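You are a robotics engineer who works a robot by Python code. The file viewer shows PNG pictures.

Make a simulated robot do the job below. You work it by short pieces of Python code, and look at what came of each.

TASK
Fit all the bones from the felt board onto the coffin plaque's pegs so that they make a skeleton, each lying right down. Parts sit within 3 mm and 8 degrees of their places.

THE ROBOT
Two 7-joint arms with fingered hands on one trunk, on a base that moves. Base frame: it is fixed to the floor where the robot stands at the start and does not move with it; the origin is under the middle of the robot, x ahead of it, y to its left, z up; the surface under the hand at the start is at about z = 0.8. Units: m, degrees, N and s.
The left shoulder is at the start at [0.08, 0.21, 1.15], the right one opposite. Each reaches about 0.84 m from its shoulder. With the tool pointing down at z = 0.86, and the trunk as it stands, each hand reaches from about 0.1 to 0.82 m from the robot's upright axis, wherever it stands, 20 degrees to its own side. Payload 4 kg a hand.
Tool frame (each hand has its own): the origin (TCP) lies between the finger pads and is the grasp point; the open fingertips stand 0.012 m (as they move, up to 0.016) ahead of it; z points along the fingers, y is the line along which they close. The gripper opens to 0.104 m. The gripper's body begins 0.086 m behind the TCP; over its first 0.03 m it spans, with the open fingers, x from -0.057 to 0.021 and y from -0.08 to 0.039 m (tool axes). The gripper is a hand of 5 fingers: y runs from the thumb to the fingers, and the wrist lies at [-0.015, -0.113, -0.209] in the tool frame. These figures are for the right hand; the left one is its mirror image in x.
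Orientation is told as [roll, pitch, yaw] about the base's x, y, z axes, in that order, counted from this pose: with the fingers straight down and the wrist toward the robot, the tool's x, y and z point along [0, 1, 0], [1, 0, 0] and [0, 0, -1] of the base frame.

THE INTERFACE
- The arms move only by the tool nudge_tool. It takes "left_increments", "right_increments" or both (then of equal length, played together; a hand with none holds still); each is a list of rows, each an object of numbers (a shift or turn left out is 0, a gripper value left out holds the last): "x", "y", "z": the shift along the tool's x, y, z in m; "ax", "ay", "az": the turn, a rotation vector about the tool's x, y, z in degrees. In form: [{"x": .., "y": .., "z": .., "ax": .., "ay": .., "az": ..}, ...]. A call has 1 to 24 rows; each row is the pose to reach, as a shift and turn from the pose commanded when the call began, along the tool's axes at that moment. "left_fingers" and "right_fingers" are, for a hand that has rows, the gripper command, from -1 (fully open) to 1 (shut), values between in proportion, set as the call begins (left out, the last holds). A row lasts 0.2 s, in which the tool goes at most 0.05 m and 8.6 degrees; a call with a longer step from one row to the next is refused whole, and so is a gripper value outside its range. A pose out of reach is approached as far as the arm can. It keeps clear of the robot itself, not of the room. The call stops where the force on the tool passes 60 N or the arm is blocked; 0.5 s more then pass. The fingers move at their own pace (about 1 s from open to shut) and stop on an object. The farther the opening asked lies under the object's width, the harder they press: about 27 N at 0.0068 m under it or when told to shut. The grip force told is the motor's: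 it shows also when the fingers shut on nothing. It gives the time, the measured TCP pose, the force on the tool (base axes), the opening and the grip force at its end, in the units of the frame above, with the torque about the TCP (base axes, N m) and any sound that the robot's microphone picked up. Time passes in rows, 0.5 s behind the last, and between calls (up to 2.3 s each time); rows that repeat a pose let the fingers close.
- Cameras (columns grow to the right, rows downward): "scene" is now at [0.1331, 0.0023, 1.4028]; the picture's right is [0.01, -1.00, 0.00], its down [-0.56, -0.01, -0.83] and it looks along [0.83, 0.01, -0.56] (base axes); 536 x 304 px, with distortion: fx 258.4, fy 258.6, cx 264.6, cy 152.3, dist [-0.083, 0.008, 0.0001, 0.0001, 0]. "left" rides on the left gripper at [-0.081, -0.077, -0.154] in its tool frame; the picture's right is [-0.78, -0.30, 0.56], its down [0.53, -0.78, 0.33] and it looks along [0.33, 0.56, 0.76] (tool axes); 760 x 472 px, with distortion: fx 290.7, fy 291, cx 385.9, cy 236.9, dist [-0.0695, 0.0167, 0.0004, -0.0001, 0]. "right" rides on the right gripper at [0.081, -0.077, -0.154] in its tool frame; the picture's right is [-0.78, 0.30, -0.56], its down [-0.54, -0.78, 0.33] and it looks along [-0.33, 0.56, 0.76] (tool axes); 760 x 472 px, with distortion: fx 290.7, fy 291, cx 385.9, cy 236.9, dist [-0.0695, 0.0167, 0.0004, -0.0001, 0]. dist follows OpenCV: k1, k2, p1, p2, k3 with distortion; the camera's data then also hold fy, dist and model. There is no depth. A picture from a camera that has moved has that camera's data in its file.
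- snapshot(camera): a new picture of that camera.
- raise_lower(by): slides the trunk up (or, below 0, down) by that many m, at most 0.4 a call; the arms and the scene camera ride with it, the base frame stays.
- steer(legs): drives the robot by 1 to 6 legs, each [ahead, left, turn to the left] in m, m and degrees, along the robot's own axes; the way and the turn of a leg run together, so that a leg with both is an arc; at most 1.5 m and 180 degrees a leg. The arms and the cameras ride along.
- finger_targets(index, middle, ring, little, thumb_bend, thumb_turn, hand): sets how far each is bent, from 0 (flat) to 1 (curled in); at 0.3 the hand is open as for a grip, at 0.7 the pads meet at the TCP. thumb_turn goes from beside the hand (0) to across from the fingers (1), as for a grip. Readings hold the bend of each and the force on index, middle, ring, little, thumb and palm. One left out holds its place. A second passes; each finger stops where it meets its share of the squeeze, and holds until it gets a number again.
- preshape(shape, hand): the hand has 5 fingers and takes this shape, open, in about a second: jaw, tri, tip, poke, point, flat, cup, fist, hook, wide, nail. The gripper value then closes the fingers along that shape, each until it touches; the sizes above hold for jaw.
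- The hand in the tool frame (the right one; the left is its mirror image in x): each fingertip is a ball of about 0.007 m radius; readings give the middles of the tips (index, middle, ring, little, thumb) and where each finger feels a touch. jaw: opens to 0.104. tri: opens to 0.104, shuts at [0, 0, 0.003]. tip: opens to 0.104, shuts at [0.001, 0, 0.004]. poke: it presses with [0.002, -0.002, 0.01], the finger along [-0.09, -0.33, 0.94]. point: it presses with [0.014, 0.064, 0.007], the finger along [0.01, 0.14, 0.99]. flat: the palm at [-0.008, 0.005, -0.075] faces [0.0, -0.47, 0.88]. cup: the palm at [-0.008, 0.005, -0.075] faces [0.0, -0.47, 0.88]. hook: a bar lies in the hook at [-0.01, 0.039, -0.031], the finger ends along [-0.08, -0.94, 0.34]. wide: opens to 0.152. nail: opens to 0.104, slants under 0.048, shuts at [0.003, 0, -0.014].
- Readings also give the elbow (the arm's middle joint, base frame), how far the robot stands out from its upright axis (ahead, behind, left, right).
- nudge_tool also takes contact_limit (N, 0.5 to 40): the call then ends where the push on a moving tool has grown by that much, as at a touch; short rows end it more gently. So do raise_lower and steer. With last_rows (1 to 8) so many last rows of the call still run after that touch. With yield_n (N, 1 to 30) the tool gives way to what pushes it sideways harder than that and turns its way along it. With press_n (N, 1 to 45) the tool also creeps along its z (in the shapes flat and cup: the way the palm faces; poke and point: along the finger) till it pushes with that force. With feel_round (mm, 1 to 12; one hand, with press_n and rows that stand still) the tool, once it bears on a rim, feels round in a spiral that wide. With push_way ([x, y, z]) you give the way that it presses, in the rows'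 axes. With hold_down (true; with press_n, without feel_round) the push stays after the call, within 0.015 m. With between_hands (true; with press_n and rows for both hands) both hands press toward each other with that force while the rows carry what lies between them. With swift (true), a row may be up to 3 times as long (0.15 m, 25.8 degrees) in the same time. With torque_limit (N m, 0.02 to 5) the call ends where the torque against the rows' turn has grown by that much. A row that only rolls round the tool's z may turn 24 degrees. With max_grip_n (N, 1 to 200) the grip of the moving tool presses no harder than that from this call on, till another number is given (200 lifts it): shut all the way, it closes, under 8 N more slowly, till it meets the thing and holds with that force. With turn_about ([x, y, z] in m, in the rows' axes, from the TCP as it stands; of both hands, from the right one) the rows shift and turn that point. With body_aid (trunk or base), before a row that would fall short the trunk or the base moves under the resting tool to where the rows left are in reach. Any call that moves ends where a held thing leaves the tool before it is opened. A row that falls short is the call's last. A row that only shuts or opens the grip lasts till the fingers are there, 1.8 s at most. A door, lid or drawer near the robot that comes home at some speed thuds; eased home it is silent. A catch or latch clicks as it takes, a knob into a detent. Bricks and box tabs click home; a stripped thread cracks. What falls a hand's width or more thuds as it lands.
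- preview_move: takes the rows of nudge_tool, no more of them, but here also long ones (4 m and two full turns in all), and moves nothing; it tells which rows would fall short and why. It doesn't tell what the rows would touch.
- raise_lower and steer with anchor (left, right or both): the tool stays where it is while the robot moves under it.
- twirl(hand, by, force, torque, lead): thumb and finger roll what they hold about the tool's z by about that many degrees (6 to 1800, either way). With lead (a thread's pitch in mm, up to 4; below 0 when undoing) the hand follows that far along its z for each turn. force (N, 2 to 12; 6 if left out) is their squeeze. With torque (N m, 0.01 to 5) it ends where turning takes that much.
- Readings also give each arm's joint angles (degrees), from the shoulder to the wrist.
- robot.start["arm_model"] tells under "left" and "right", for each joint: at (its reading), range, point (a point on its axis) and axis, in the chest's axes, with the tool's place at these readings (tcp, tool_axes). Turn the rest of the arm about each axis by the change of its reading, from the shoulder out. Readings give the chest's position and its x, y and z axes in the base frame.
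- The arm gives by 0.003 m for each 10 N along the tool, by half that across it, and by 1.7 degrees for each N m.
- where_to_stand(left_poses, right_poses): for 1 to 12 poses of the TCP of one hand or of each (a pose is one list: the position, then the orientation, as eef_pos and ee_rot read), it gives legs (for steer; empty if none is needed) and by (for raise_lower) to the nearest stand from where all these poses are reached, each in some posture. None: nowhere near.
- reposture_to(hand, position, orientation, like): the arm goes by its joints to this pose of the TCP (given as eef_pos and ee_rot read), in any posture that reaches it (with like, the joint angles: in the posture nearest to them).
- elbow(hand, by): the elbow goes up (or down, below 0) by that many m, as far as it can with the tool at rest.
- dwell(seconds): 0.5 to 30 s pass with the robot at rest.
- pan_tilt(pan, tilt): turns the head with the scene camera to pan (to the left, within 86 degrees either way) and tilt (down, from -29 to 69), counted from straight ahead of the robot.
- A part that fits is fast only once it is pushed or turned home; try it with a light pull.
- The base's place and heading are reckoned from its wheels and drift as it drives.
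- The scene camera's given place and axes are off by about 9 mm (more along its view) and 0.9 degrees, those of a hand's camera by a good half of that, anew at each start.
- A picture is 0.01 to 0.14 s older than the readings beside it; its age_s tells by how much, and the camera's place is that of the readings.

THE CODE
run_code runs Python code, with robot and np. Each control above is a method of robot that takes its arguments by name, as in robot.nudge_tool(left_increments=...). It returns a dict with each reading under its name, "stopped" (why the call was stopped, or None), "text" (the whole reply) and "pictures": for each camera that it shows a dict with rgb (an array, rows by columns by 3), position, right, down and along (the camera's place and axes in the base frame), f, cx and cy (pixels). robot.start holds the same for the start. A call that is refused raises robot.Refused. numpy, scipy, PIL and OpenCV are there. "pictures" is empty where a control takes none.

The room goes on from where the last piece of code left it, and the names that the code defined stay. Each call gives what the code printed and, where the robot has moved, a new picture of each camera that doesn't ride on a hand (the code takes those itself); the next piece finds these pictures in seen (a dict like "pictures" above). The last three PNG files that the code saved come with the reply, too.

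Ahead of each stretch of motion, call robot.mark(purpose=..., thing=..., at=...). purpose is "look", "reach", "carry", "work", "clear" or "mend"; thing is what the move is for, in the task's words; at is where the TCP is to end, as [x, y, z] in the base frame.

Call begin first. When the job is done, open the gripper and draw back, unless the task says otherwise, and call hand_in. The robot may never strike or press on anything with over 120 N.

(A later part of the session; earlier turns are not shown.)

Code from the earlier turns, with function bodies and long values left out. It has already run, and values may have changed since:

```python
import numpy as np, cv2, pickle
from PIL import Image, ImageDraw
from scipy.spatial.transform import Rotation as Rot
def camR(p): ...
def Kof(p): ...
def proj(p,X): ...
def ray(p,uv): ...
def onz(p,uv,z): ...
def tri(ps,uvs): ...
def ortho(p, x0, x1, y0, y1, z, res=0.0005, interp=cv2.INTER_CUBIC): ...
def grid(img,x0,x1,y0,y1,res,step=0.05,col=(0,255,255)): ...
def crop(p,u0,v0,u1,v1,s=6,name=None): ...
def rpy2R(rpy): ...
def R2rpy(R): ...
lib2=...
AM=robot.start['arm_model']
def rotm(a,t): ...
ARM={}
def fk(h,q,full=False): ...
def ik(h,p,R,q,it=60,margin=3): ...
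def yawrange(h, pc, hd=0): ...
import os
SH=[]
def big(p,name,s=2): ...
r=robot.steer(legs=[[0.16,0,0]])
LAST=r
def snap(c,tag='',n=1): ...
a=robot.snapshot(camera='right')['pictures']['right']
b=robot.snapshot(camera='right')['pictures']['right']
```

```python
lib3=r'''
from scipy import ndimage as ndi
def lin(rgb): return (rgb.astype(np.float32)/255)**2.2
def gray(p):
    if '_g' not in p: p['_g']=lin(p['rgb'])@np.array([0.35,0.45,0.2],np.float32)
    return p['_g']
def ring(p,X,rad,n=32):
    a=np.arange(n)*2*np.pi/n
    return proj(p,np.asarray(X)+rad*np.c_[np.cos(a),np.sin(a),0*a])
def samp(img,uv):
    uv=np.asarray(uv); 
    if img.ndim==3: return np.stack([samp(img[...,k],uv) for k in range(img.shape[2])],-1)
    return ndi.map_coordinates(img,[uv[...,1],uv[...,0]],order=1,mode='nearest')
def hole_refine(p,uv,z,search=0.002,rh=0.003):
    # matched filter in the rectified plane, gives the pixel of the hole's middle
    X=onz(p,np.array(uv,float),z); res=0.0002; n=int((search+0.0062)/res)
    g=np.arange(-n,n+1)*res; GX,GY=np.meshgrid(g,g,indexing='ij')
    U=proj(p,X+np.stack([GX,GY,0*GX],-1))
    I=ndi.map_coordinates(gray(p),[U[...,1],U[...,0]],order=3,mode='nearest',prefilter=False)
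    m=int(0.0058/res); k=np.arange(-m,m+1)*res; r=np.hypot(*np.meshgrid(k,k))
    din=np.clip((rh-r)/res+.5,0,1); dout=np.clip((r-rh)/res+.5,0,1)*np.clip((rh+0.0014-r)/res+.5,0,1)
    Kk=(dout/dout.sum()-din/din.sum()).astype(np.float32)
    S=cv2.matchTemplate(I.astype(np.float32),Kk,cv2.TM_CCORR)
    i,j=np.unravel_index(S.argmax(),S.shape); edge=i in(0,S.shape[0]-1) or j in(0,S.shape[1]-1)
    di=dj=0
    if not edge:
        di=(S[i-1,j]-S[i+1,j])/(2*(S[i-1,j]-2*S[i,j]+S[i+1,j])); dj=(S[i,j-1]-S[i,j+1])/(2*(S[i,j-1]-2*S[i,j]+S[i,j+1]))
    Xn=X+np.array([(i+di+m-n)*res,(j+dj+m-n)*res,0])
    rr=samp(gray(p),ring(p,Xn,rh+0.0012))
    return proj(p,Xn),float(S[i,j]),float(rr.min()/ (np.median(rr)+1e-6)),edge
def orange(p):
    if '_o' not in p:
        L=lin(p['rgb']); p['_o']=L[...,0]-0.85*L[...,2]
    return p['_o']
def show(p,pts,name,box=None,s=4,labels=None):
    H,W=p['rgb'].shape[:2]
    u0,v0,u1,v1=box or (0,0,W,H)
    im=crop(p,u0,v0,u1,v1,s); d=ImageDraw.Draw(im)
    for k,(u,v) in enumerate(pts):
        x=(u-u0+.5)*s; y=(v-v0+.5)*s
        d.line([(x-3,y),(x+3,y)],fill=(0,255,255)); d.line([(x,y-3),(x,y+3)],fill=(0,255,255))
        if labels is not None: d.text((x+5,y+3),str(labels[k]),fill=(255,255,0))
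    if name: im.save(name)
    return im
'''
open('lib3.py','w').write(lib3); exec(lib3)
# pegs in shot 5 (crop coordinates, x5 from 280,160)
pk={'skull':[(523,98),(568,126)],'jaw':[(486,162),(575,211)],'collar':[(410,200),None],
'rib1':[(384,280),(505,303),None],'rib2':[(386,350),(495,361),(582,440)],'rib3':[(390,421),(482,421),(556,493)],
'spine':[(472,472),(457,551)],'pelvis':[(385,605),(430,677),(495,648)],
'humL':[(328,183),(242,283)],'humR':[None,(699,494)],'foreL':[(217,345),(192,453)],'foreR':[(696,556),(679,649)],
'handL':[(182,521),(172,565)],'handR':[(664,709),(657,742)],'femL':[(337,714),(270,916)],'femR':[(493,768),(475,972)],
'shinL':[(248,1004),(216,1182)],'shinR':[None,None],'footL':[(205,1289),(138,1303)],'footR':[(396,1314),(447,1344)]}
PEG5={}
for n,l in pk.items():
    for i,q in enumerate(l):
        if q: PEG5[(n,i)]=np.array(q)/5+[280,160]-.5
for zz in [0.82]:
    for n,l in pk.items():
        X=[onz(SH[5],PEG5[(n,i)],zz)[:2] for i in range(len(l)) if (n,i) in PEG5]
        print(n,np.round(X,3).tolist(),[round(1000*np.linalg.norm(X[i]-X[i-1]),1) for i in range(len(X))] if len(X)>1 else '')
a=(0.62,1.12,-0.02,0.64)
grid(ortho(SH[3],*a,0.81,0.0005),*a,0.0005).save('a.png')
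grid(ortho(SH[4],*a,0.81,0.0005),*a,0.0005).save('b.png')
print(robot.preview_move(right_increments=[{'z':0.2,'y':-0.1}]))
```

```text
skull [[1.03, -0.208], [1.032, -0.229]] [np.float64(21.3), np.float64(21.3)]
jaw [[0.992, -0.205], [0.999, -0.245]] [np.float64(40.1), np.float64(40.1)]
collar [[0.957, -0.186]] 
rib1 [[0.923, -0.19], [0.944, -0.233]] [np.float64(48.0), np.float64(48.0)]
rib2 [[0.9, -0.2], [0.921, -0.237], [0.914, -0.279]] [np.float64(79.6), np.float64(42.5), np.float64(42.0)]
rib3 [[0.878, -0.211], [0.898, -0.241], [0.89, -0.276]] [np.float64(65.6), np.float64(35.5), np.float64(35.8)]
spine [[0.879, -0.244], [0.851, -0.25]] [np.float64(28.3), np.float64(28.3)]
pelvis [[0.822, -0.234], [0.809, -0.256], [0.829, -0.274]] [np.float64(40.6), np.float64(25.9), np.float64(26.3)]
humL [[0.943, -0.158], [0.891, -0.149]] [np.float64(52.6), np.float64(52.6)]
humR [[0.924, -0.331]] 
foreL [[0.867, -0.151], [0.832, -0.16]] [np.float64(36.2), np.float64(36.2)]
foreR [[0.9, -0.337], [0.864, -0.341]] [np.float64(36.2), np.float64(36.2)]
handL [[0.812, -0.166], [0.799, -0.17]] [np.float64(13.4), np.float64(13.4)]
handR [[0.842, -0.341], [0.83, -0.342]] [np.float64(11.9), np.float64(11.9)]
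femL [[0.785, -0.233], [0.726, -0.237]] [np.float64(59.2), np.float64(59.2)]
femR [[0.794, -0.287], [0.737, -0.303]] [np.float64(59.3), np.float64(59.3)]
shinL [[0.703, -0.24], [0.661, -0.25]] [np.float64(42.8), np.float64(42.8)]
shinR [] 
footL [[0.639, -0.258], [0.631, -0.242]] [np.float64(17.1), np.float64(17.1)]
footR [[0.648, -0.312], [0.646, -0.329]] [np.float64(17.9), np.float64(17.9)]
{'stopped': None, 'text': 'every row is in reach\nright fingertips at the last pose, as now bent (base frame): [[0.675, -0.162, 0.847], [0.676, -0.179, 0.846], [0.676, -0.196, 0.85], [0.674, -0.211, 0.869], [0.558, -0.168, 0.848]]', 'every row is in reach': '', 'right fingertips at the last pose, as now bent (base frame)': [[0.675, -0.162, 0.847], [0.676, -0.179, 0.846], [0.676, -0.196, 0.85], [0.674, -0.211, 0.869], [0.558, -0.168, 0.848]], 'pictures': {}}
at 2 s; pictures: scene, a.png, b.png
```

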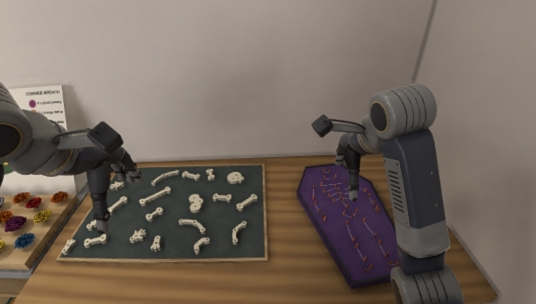

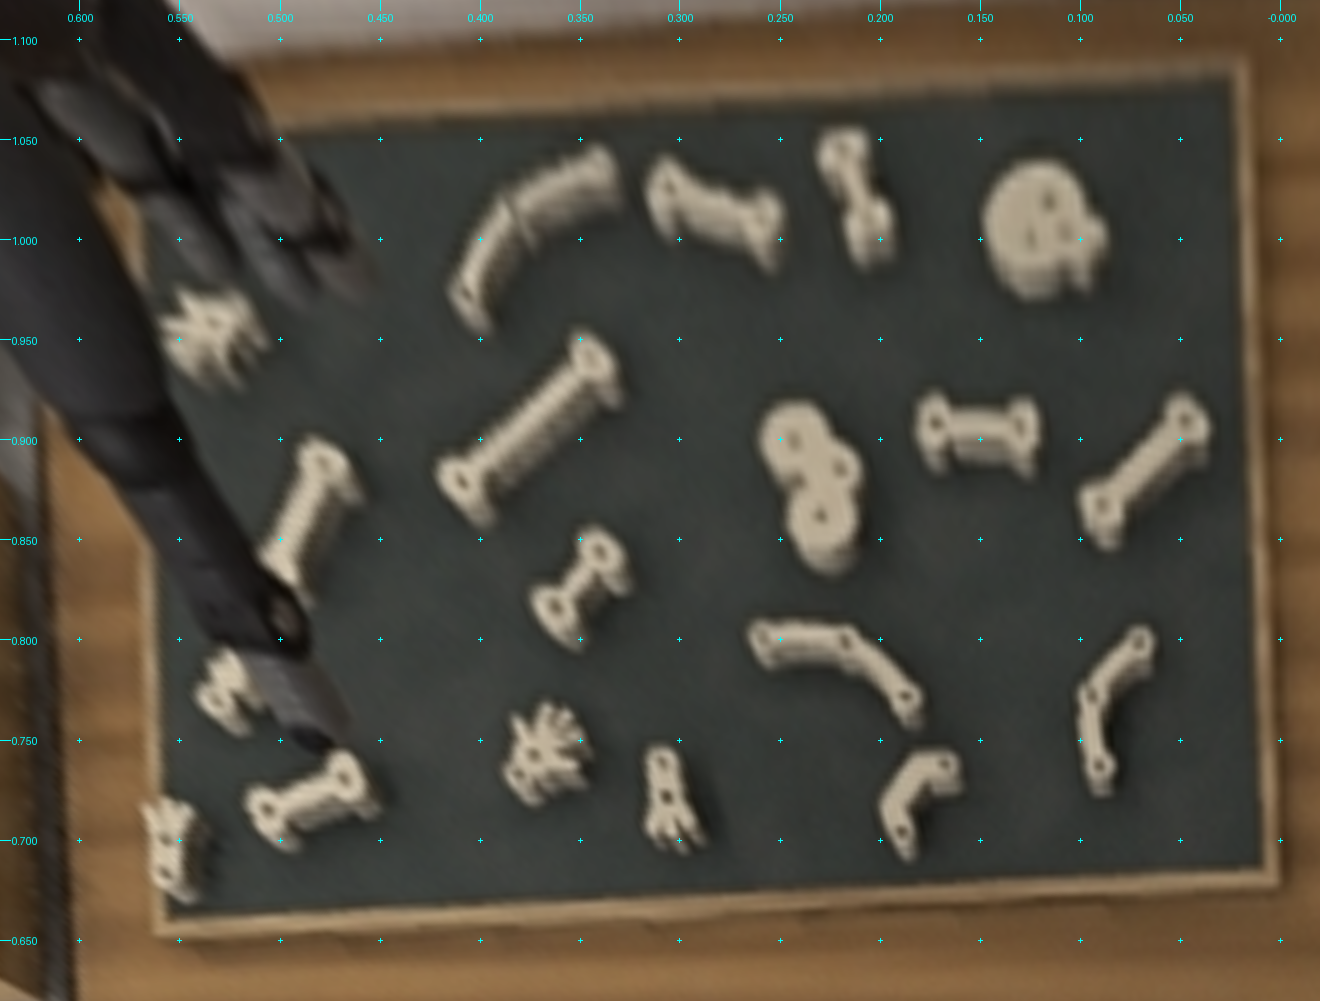

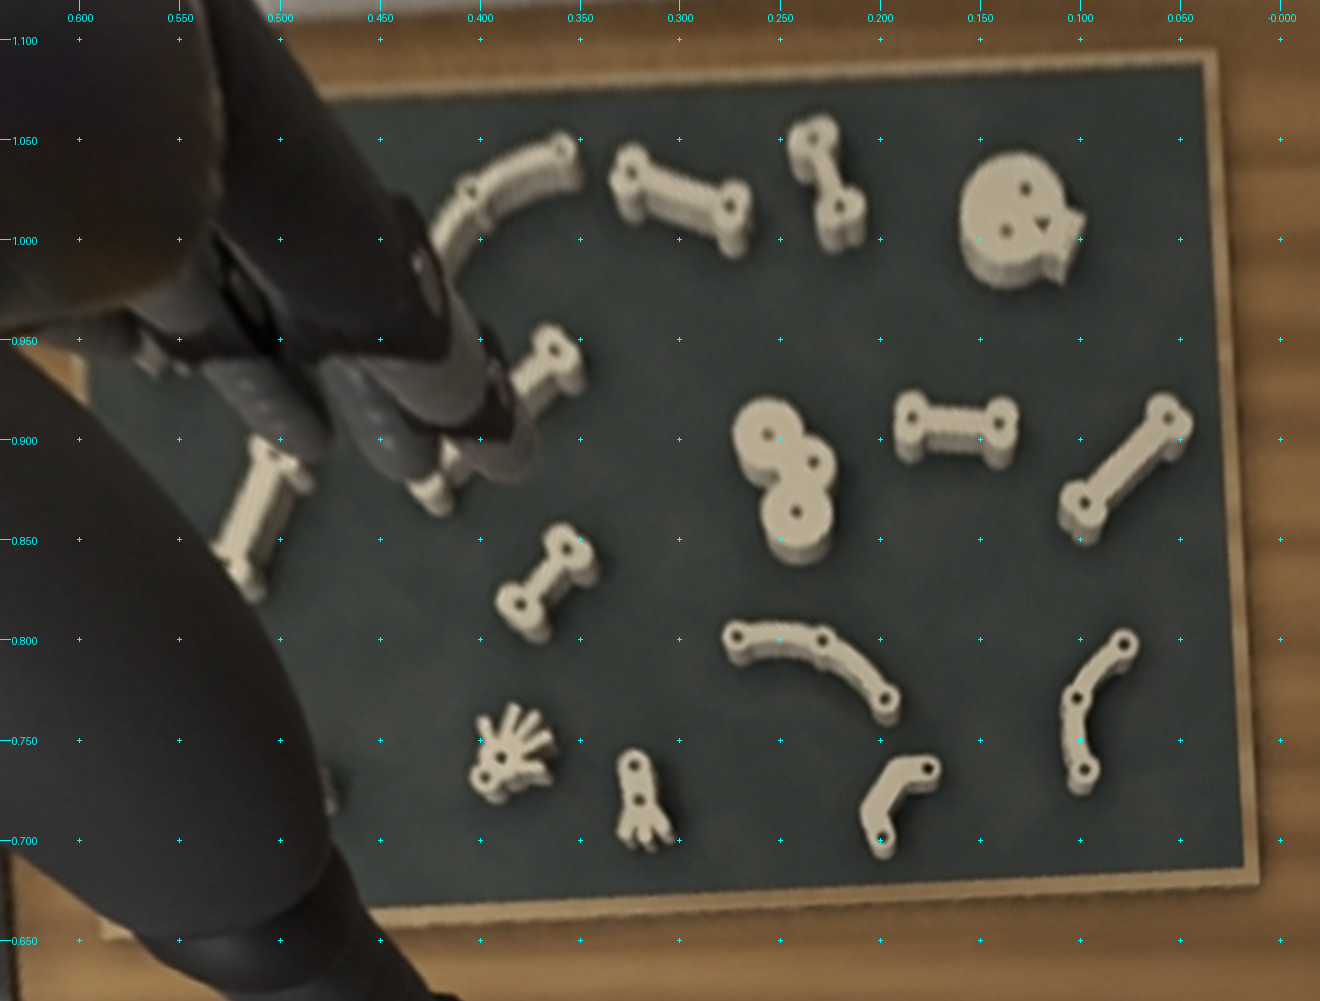

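```python
def do(f,**k):
    global LAST
    r=f(**k); LAST=r; LOG.append((f.__name__ if hasattr(f,'__name__') else '',k,{a:b for a,b in r.items() if a not in('pictures',)}))
    return r
LOG=[]
def leg_to(x,y,h):
    bx,by,bh=LAST['robot x, y, heading']; th=np.radians(h-bh)
    d=np.array([x-bx,y-by]); a=-np.radians(bh)-th/2
    v=np.array([[np.cos(a),-np.sin(a)],[np.sin(a),np.cos(a)]])@d
    if abs(th)>1e-3: v*= (th/2)/np.sin(th/2)
    return [float(v[0]),float(v[1]),float(h-bh)]
def brief(r=None):
    r=r or LAST
    for k in ['stopped','clock','right_eef_pos','right_ee_rot','right_ft_force','right_torque','right_finger_gap','right_grasp_force','right_finger forces','right_fingertips','right_joint angles','right_elbow','robot x, y, heading','chest position']:
        print(' ',k.replace('right_',''),r.get(k),end=';')
    print()
lg=leg_to(0.245,0.08,48); print(lg)
robot.mark(purpose='reach',thing='bones on the felt board',at=[0.745,0.384,1.049])
r=do(robot.steer,legs=[lg]); brief(); print(r['stands out'])
for c in ['scene','left','right']:
    p=snap(c,'stand1',n=4); big(p,c+'.png',3 if c=='scene' else 2)
```

```text
[0.11405760748949985, 0.04156334711488937, 47.9]
  stopped None;  clock 4.7;  eef_pos [0.7469, 0.3824, 1.0511];  ee_rot [0.0, 0.1, 47.5];  ft_force [0.5, -0.1, -0.3];  torque [-0.03, -0.02, 0.0];  finger_gap 0.1035;  grasp_force 0.1;  finger forces [0.0, 0.0, 0.0, 0.1, 0.0, 0.0];  fingertips [[0.0056, 0.0579, 0.0028], [-0.0113, 0.0584, 0.0039], [-0.0282, 0.059, 0.0], [-0.0439, 0.057, -0.0195], [-0.0001, -0.0592, 0.0019]];  joint angles [9.3, 61.9, -17.9, 93.7, 14.2, -115.6, 15.4];  elbow [0.6597, 0.1478, 0.9925];  robot x, y, heading [0.2477, 0.0781, 47.7];  chest position [0.2477, 0.0854, 1.1496];
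[0.636, 0.27, 0.536, 0.315]
at 5 s; pictures: scene, scene.png, left.png, right.png
```

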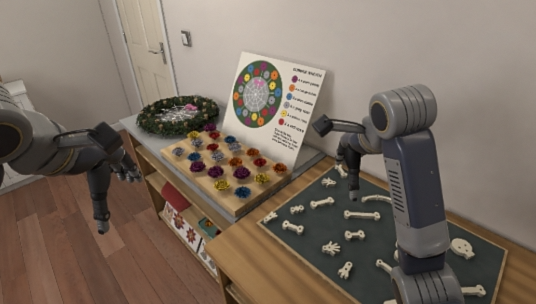

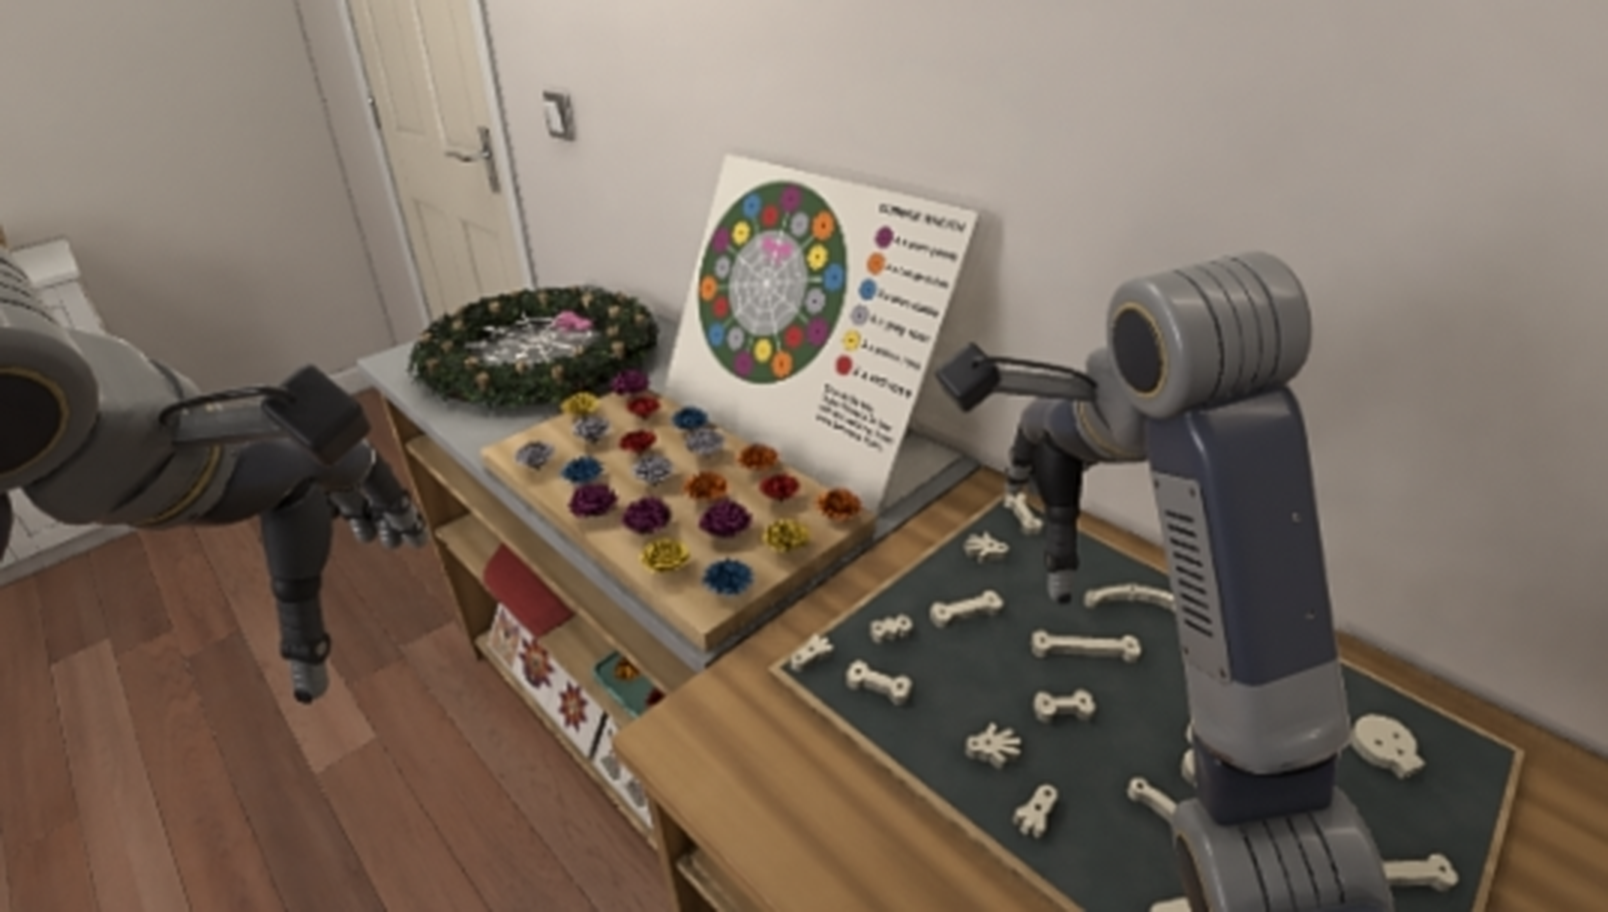

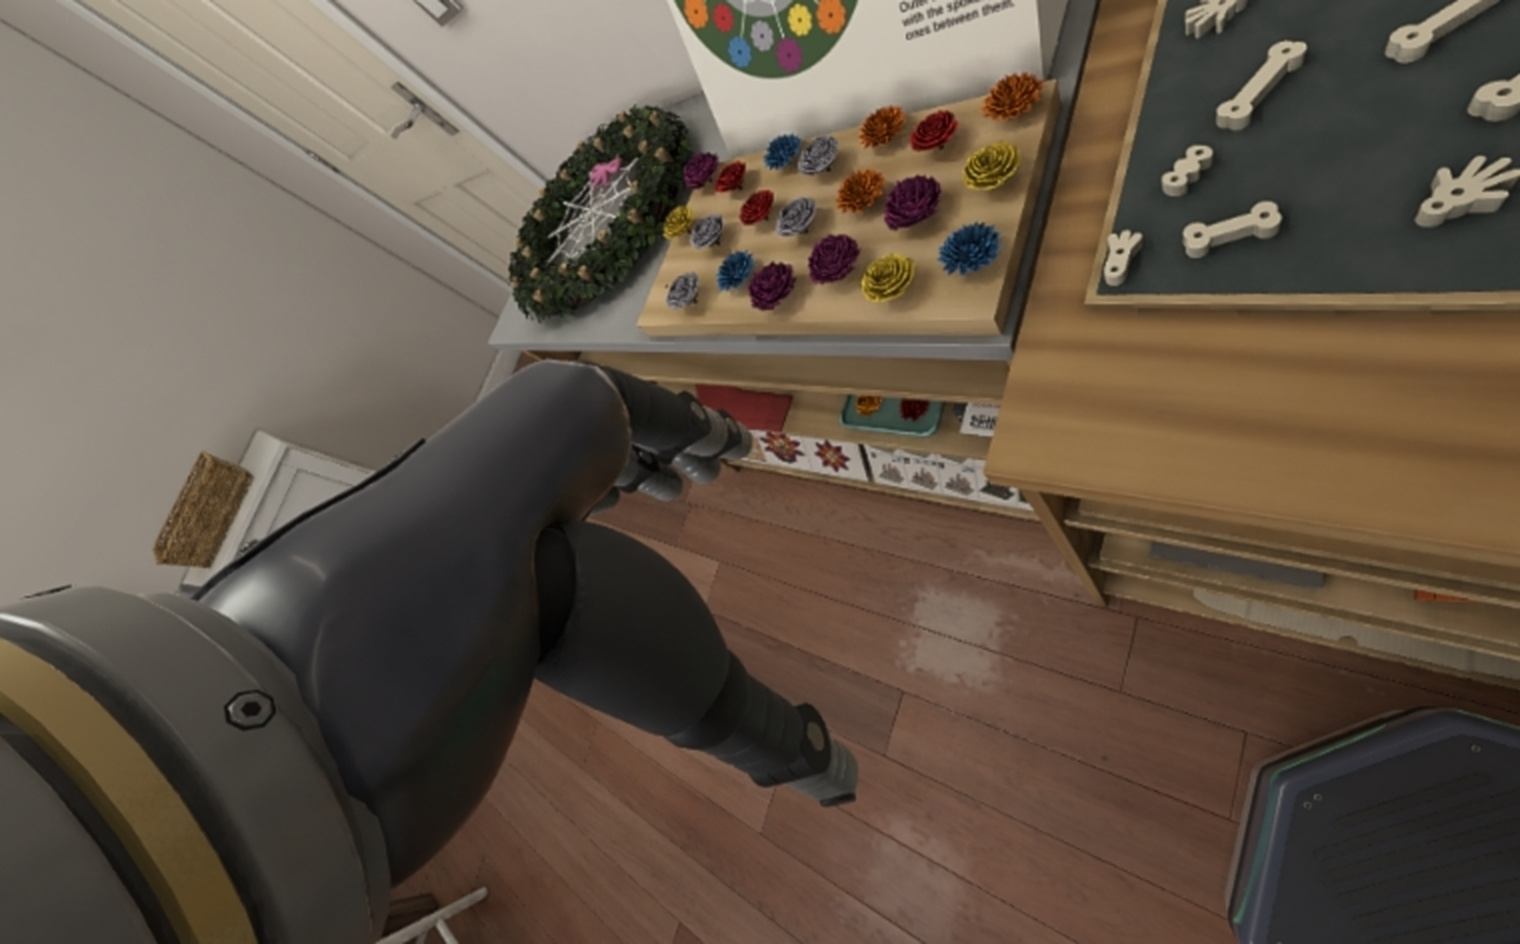

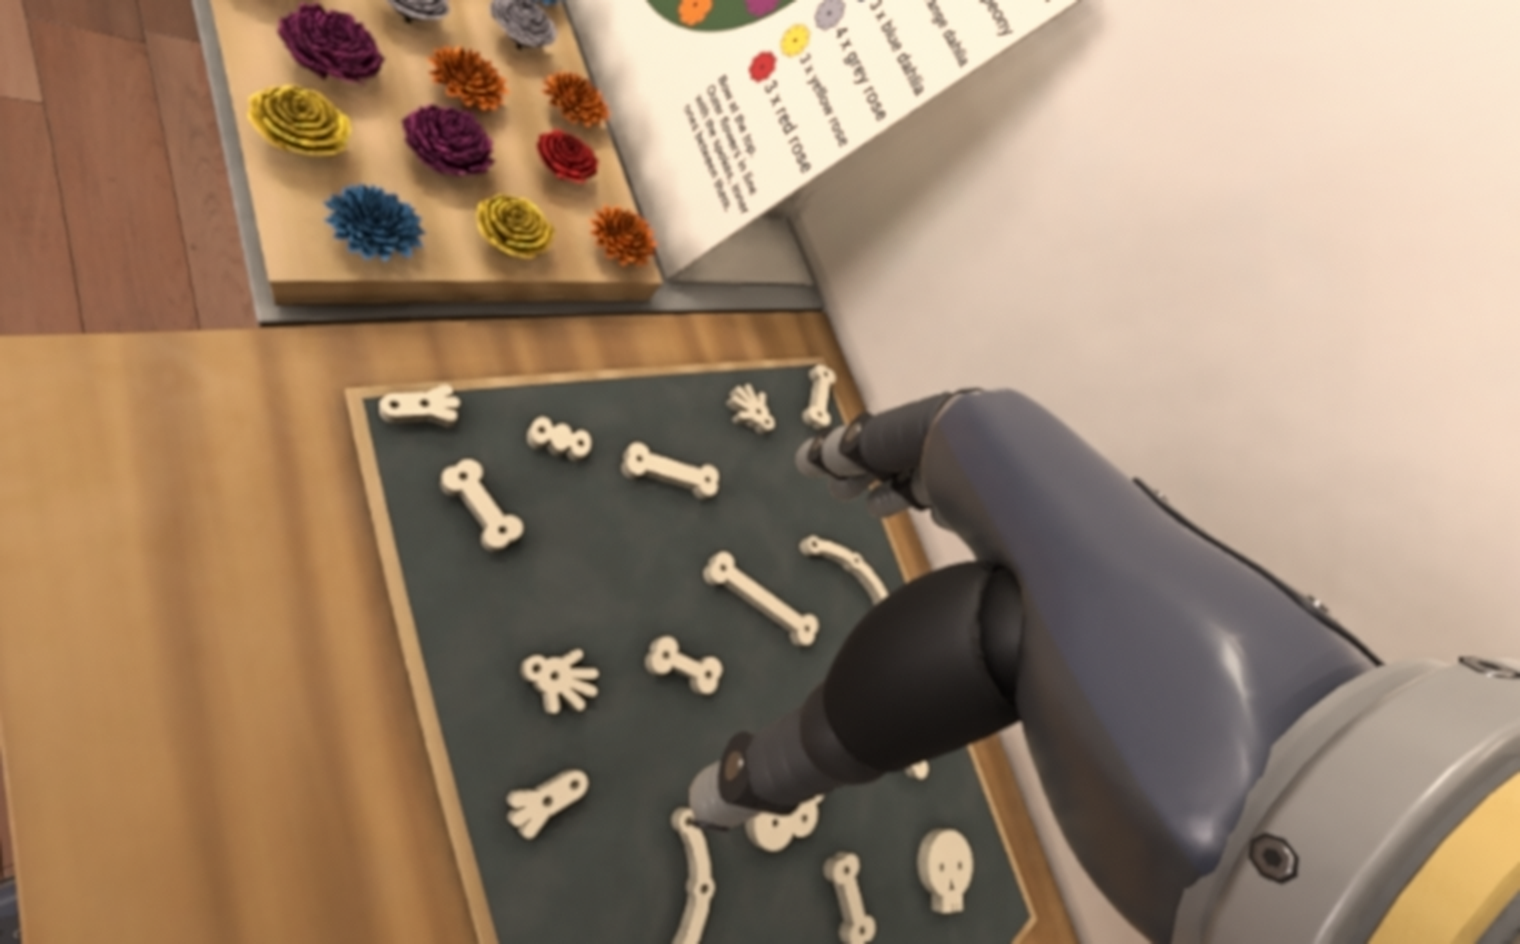

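```python
a=(0.62,1.12,-0.02,0.64)
grid(ortho(SH[8],*a,0.81,0.0005),*a,0.0005).save('a.png')
a=(0.62,1.12,-0.02,0.4)
grid(ortho(SH[5],*a,0.81,0.0005),*a,0.0005).save('b.png')
a=(0.62,1.12,0.25,0.68)
grid(ortho(SH[7],*a,0.81,0.0005),*a,0.0005).save('c.png')
```

```text
at 5 s; pictures: a.png, b.png, c.png
```

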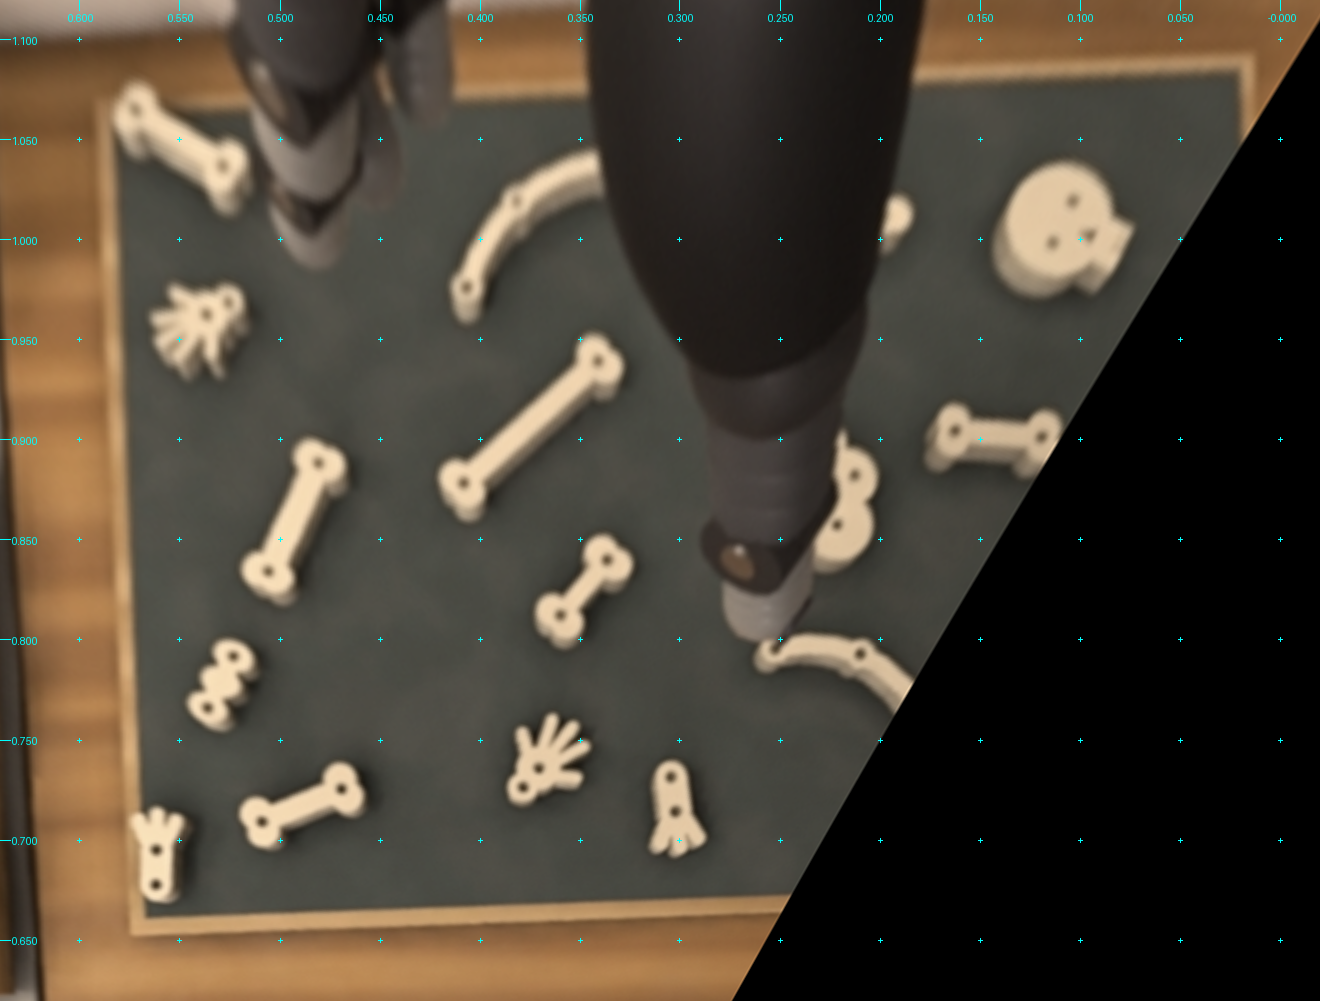

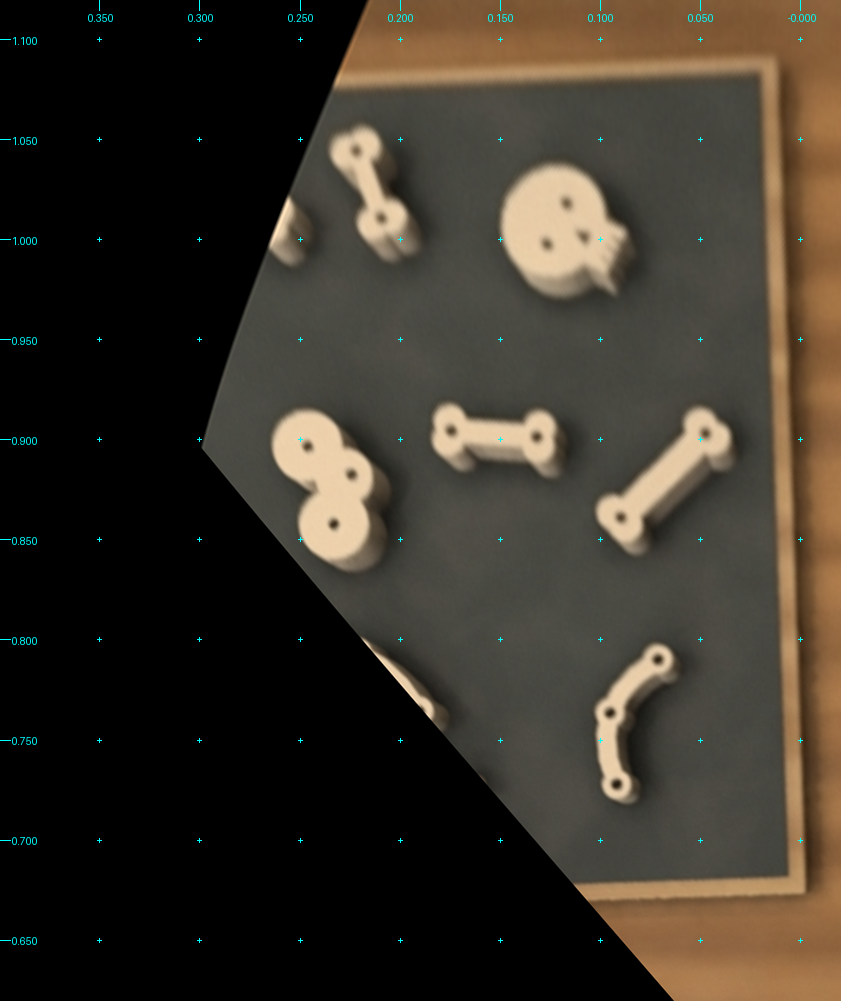

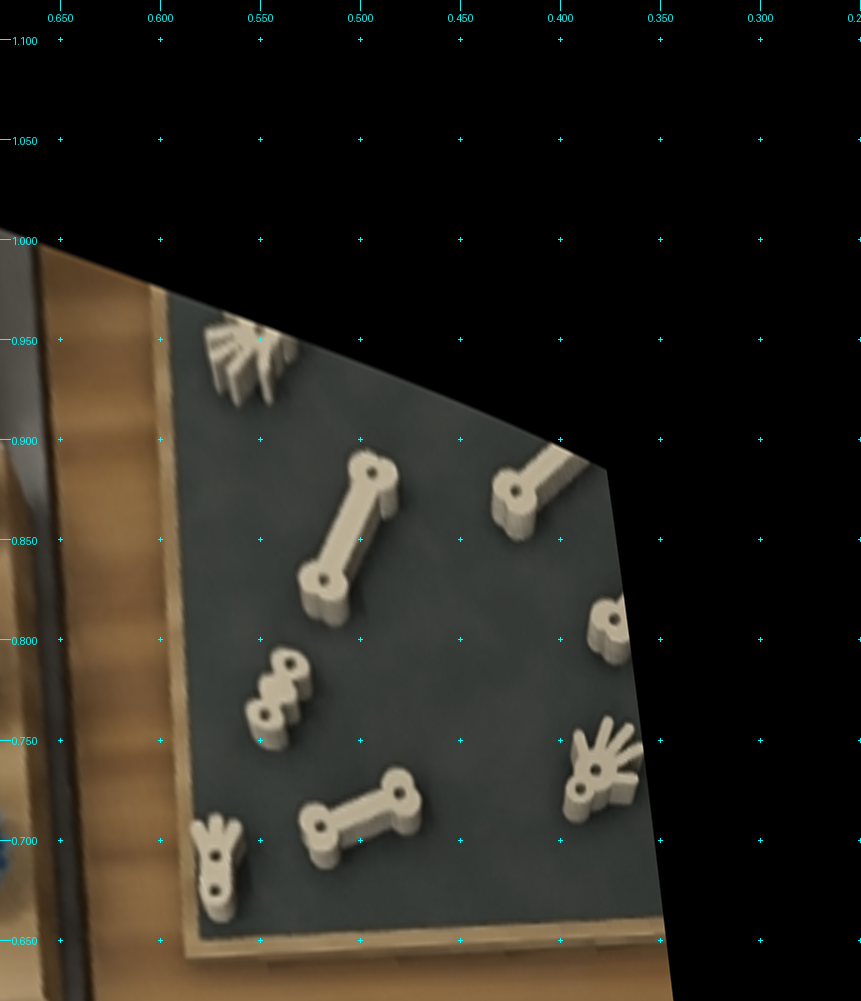

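```python
def o2w(c,r,x1,y1,z=0.81,res=0.0005): return np.array([x1-r*res,y1-c*res,z])
man={8:(1.12,0.64,{'humB':[(135,109),(223,165)],'handB':[(228,302),(206,314)],'femB':[(268,571),(318,463)],'spine':[(207,707),(233,656)],'shinB':[(262,821),(341,789)],'footB':[(156,884),(156,849)],
 'handA':[(522,787),(538,768)],'footA':[(670,776),(675,811)],'foreA':[(560,615),(607,559)],'collar':[(463,482),(598,361)],'rib1':[(466,287),(516,200),None],'rib2':[None,(860,653),None],
 'pelvis':[None,(854,474),(837,524)],'shinA':[(955,431),(1041,436)],'skull':[(1053,243),(1073,201)]}),
5:(1.12,0.4,{'foreB':[(381,218),(356,150)],'skull':[(547,244),(566,203)],'pelvis':[(307,446),(351,474),(333,524)],'shinA':[(451,430),(537,436)],'femA':[(621,517),(706,433)],'rib3':[(617,784),(610,713),(658,659)]}),
7:(1.12,0.68,{'femB':[(323,579),(372,472)],'spine':[(264,714),(290,663)],'shinB':[(320,826),(399,793)],'footB':[(215,890),(215,856)],'handA':[(580,789),(595,770)],'foreA':[(614,619),None],'collar':[(515,490),None]}),
4:(1.12,0.64,{'rib1':[None,(471,191),(561,149)],'humA':[(631,173),(730,206)],'foreB':[(840,207),(813,138)],'skull':[(1006,230),(1025,188)],'collar':[None,(553,350)],'pelvis':[(768,434),(813,462),(796,511)],'shinA':[(912,418),(999,423)],'femA':[(1085,503),(1168,418)],
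 'foreA':[(520,604),(566,549)],'rib2':[(737,636),(822,640),(885,699)],'rib3':[(1085,770),(1077,698),(1124,644)],'handA':[(485,777),(501,757)],'footA':[(633,765),(639,800)],'jaw':[(882,837),(928,769)]}),
1:(1.2,0.7,{'rib1':[(541,435),None,(680,308)],'humA':[(748,328),(845,364)],'foreB':[(955,363),(931,297)],'skull':[(1120,388),(1138,348)],'collar':[(540,628),(672,506)],'pelvis':[(884,590),(929,616),(912,665)],'shinA':[(1026,573),(1112,579)],'femA':[(1197,657),(1280,574)],
 'foreA':[(640,757),(686,703)],'rib2':[(853,790),(938,794),(1000,851)],'rib3':[(1198,922),(1190,851),(1236,798)],'footA':[(752,917),(757,950)],'jaw':[(998,988),(1042,920)]}),
2:(1.05,0.25,{'skull':[(264,121),(282,80)],'shinA':[(171,302),(254,308)],'femA':[(336,385),(418,302)],'pelvis':[None,(75,345),(58,394)],'rib2':[None,(81,518),(141,575)],'rib3':[(333,645),(326,575),(372,523)],'jaw':[(137,708),(181,643)]})}
zz={1:0.815,2:0.82}
OBS={}  # shot id -> {key:uv}
HOLE={}
for sid,(x1,y1,D) in man.items():
    p=SH[sid]; OBS[sid]={}
    for n,l in D.items():
        for i,q in enumerate(l):
            if q is None: continue
            X=o2w(*q,x1,y1,zz.get(sid,0.81)); uv=proj(p,X)
            u2,s,mr,e=hole_refine(p,uv,0.81,0.0016)
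            if e or np.linalg.norm(u2-uv)>0.8: print(sid,n,i,np.round(u2-uv,2),round(s,3),round(mr,2),e)
            if not e: OBS[sid][('h',n,i)]=u2
            HOLE.setdefault((n,i),onz(p,u2,0.81))
print(len(HOLE))
```

```text
44
at 5 s; pictures: none, as the robot has not moved
```

```python
lib4=r'''
PEGP=dict(r=0.0025,h1=0.009,h=0.014,rt=0.0012,zc=0.0065)
def pegpoly(p,Xc):
    b=np.asarray(Xc)-[0,0,PEGP['zc']]
    pts=np.vstack([ring(p,b,PEGP['r'],20),ring(p,b+[0,0,PEGP['h1']],PEGP['r'],20),ring(p,b+[0,0,PEGP['h']],PEGP['rt'],20)])
    return cv2.convexHull(pts.astype(np.float32))[:,0,:]
def polymask(poly,u0,v0,w,h,ss=6):
    m=np.zeros((h*ss,w*ss),np.uint8)
    cv2.fillPoly(m,[np.round(((poly-[u0,v0]+.5)*ss-.5)*16).astype(np.int32)],255,shift=4)
    return cv2.resize(m.astype(np.float32)/255,(w,h),interpolation=cv2.INTER_AREA)
def pegness(p):
    if '_p' not in p:
        L=lin(p['rgb']); d=np.maximum(L[...,0]+L[...,2],0.004)
        p['_p']=((L[...,0]-L[...,2])/d).astype(np.float32)
    return p['_p']
def peg_refine(p,Xc,search=3,shift=(0,0)):
    poly=pegpoly(p,Xc)+shift; c=proj(p,Xc)+shift; H,W=p['rgb'].shape[:2]
    u0,v0=np.floor(poly.min(0)).astype(int)-3; u1,v1=np.ceil(poly.max(0)).astype(int)+4
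    if u0-search<0 or v0-search<0 or u1+search>W or v1+search>H: return None
    T=ndi.gaussian_filter(polymask(poly,u0,v0,u1-u0,v1-v0),1.0)
    I=pegness(p)[v0-search:v1+search,u0-search:u1+search]
    S=cv2.matchTemplate(I,T,cv2.TM_CCOEFF_NORMED)
    i,j=np.unravel_index(S.argmax(),S.shape)
    if i in(0,S.shape[0]-1) or j in(0,S.shape[1]-1): return None
    A=S[i-1:i+2,j-1:j+2].astype(float); g=np.array([A[1,2]-A[1,0],A[2,1]-A[0,1]])/2
    Hh=np.array([[A[1,2]-2*A[1,1]+A[1,0],(A[2,2]-A[2,0]-A[0,2]+A[0,0])/4],[0,A[2,1]-2*A[1,1]+A[0,1]]]); Hh[1,0]=Hh[0,1]
    d=np.clip(-np.linalg.solve(Hh,g),-1,1)
    Ip=I[i:i+T.shape[0],j:j+T.shape[1]]; amp=float(np.sum((T-T.mean())*Ip)/np.sum((T-T.mean())**2))
    return c+np.array([j-search,i-search])+d,float(S[i,j]),amp
CAMNOM={}
def T4(R,t):
    T=np.eye(4);T[:3,:3]=R;T[:3,3]=t;return T
def dT(v): return T4(Rot.from_rotvec(v[3:6]).as_matrix(),v[:3])
def Tcam(p): return T4(camR(p).T,p['position'])
def withT(p,T):
    q=dict(p); q['position']=T[:3,3].copy(); q['right'],q['down'],q['along']=T[:3,:3].T.copy(); return q
def Ttool(r,h='right'): return T4(rpy2R(r[h+'_ee_rot']),r[h+'_eef_pos'])
def standT(v,c):
    R=Rot.from_rotvec([0,0,v[2]]).as_matrix(); c=np.array([c[0],c[1],0.])
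    return T4(R,c-R@c+[v[0],v[1],0])
'''
open('lib4.py','w').write(lib4); exec(lib4)
for sid in [2,5,8,1,4,7]:
    p=SH[sid]; X=np.linalg.inv(Ttool(p['r'],p['cam']))@Tcam(p); print(sid,np.round(X[:3,3],4),np.round(Rot.from_matrix(X[:3,:3]).as_rotvec(degrees=True),2))
PEG={k:onz(SH[5],v,0.82) for k,v in PEG5.items()}
# missing pegs from shot 2
for k,q in {('collar',1):(849,330),('rib1',2):(846,356),('humR',0):(868,351),('shinR',0):(810,546),('shinR',1):(800,593)}.items(): PEG[k]=onz(SH[2],np.array(q)/2-.25,0.82)
for sid in [2,5]:
    p=SH[sid]; pts=[];lab=[]
    for k,X in PEG.items():
        o=peg_refine(p,X,3)
        if o and o[1]>0.75 and o[2]>0.4: OBS[sid][('p',)+k]=o[0]; pts.append(o[0]); lab.append(f'{o[1]:.2f}/{o[2]:.2f}')
    show(p,pts,f'{"ab"[sid==5]}.png',(290,100,460,340) if sid==2 else (280,160,450,450),5,lab)
```

```text
2 [ 0.0822 -0.0772 -0.1529] [-38.79  38.51 143.55]
5 [ 0.0817 -0.0778 -0.1546] [-38.59  38.49 143.68]
8 [ 0.0819 -0.0772 -0.1519] [-38.68  38.56 143.52]
1 [-0.08   -0.0754 -0.1547] [ -38.48  -38.53 -143.47]
4 [-0.0817 -0.0768 -0.1556] [ -38.51  -38.41 -143.51]
7 [-0.0825 -0.0787 -0.1551] [ -38.65  -38.42 -143.61]
at 5 s; pictures: a.png, b.png
```

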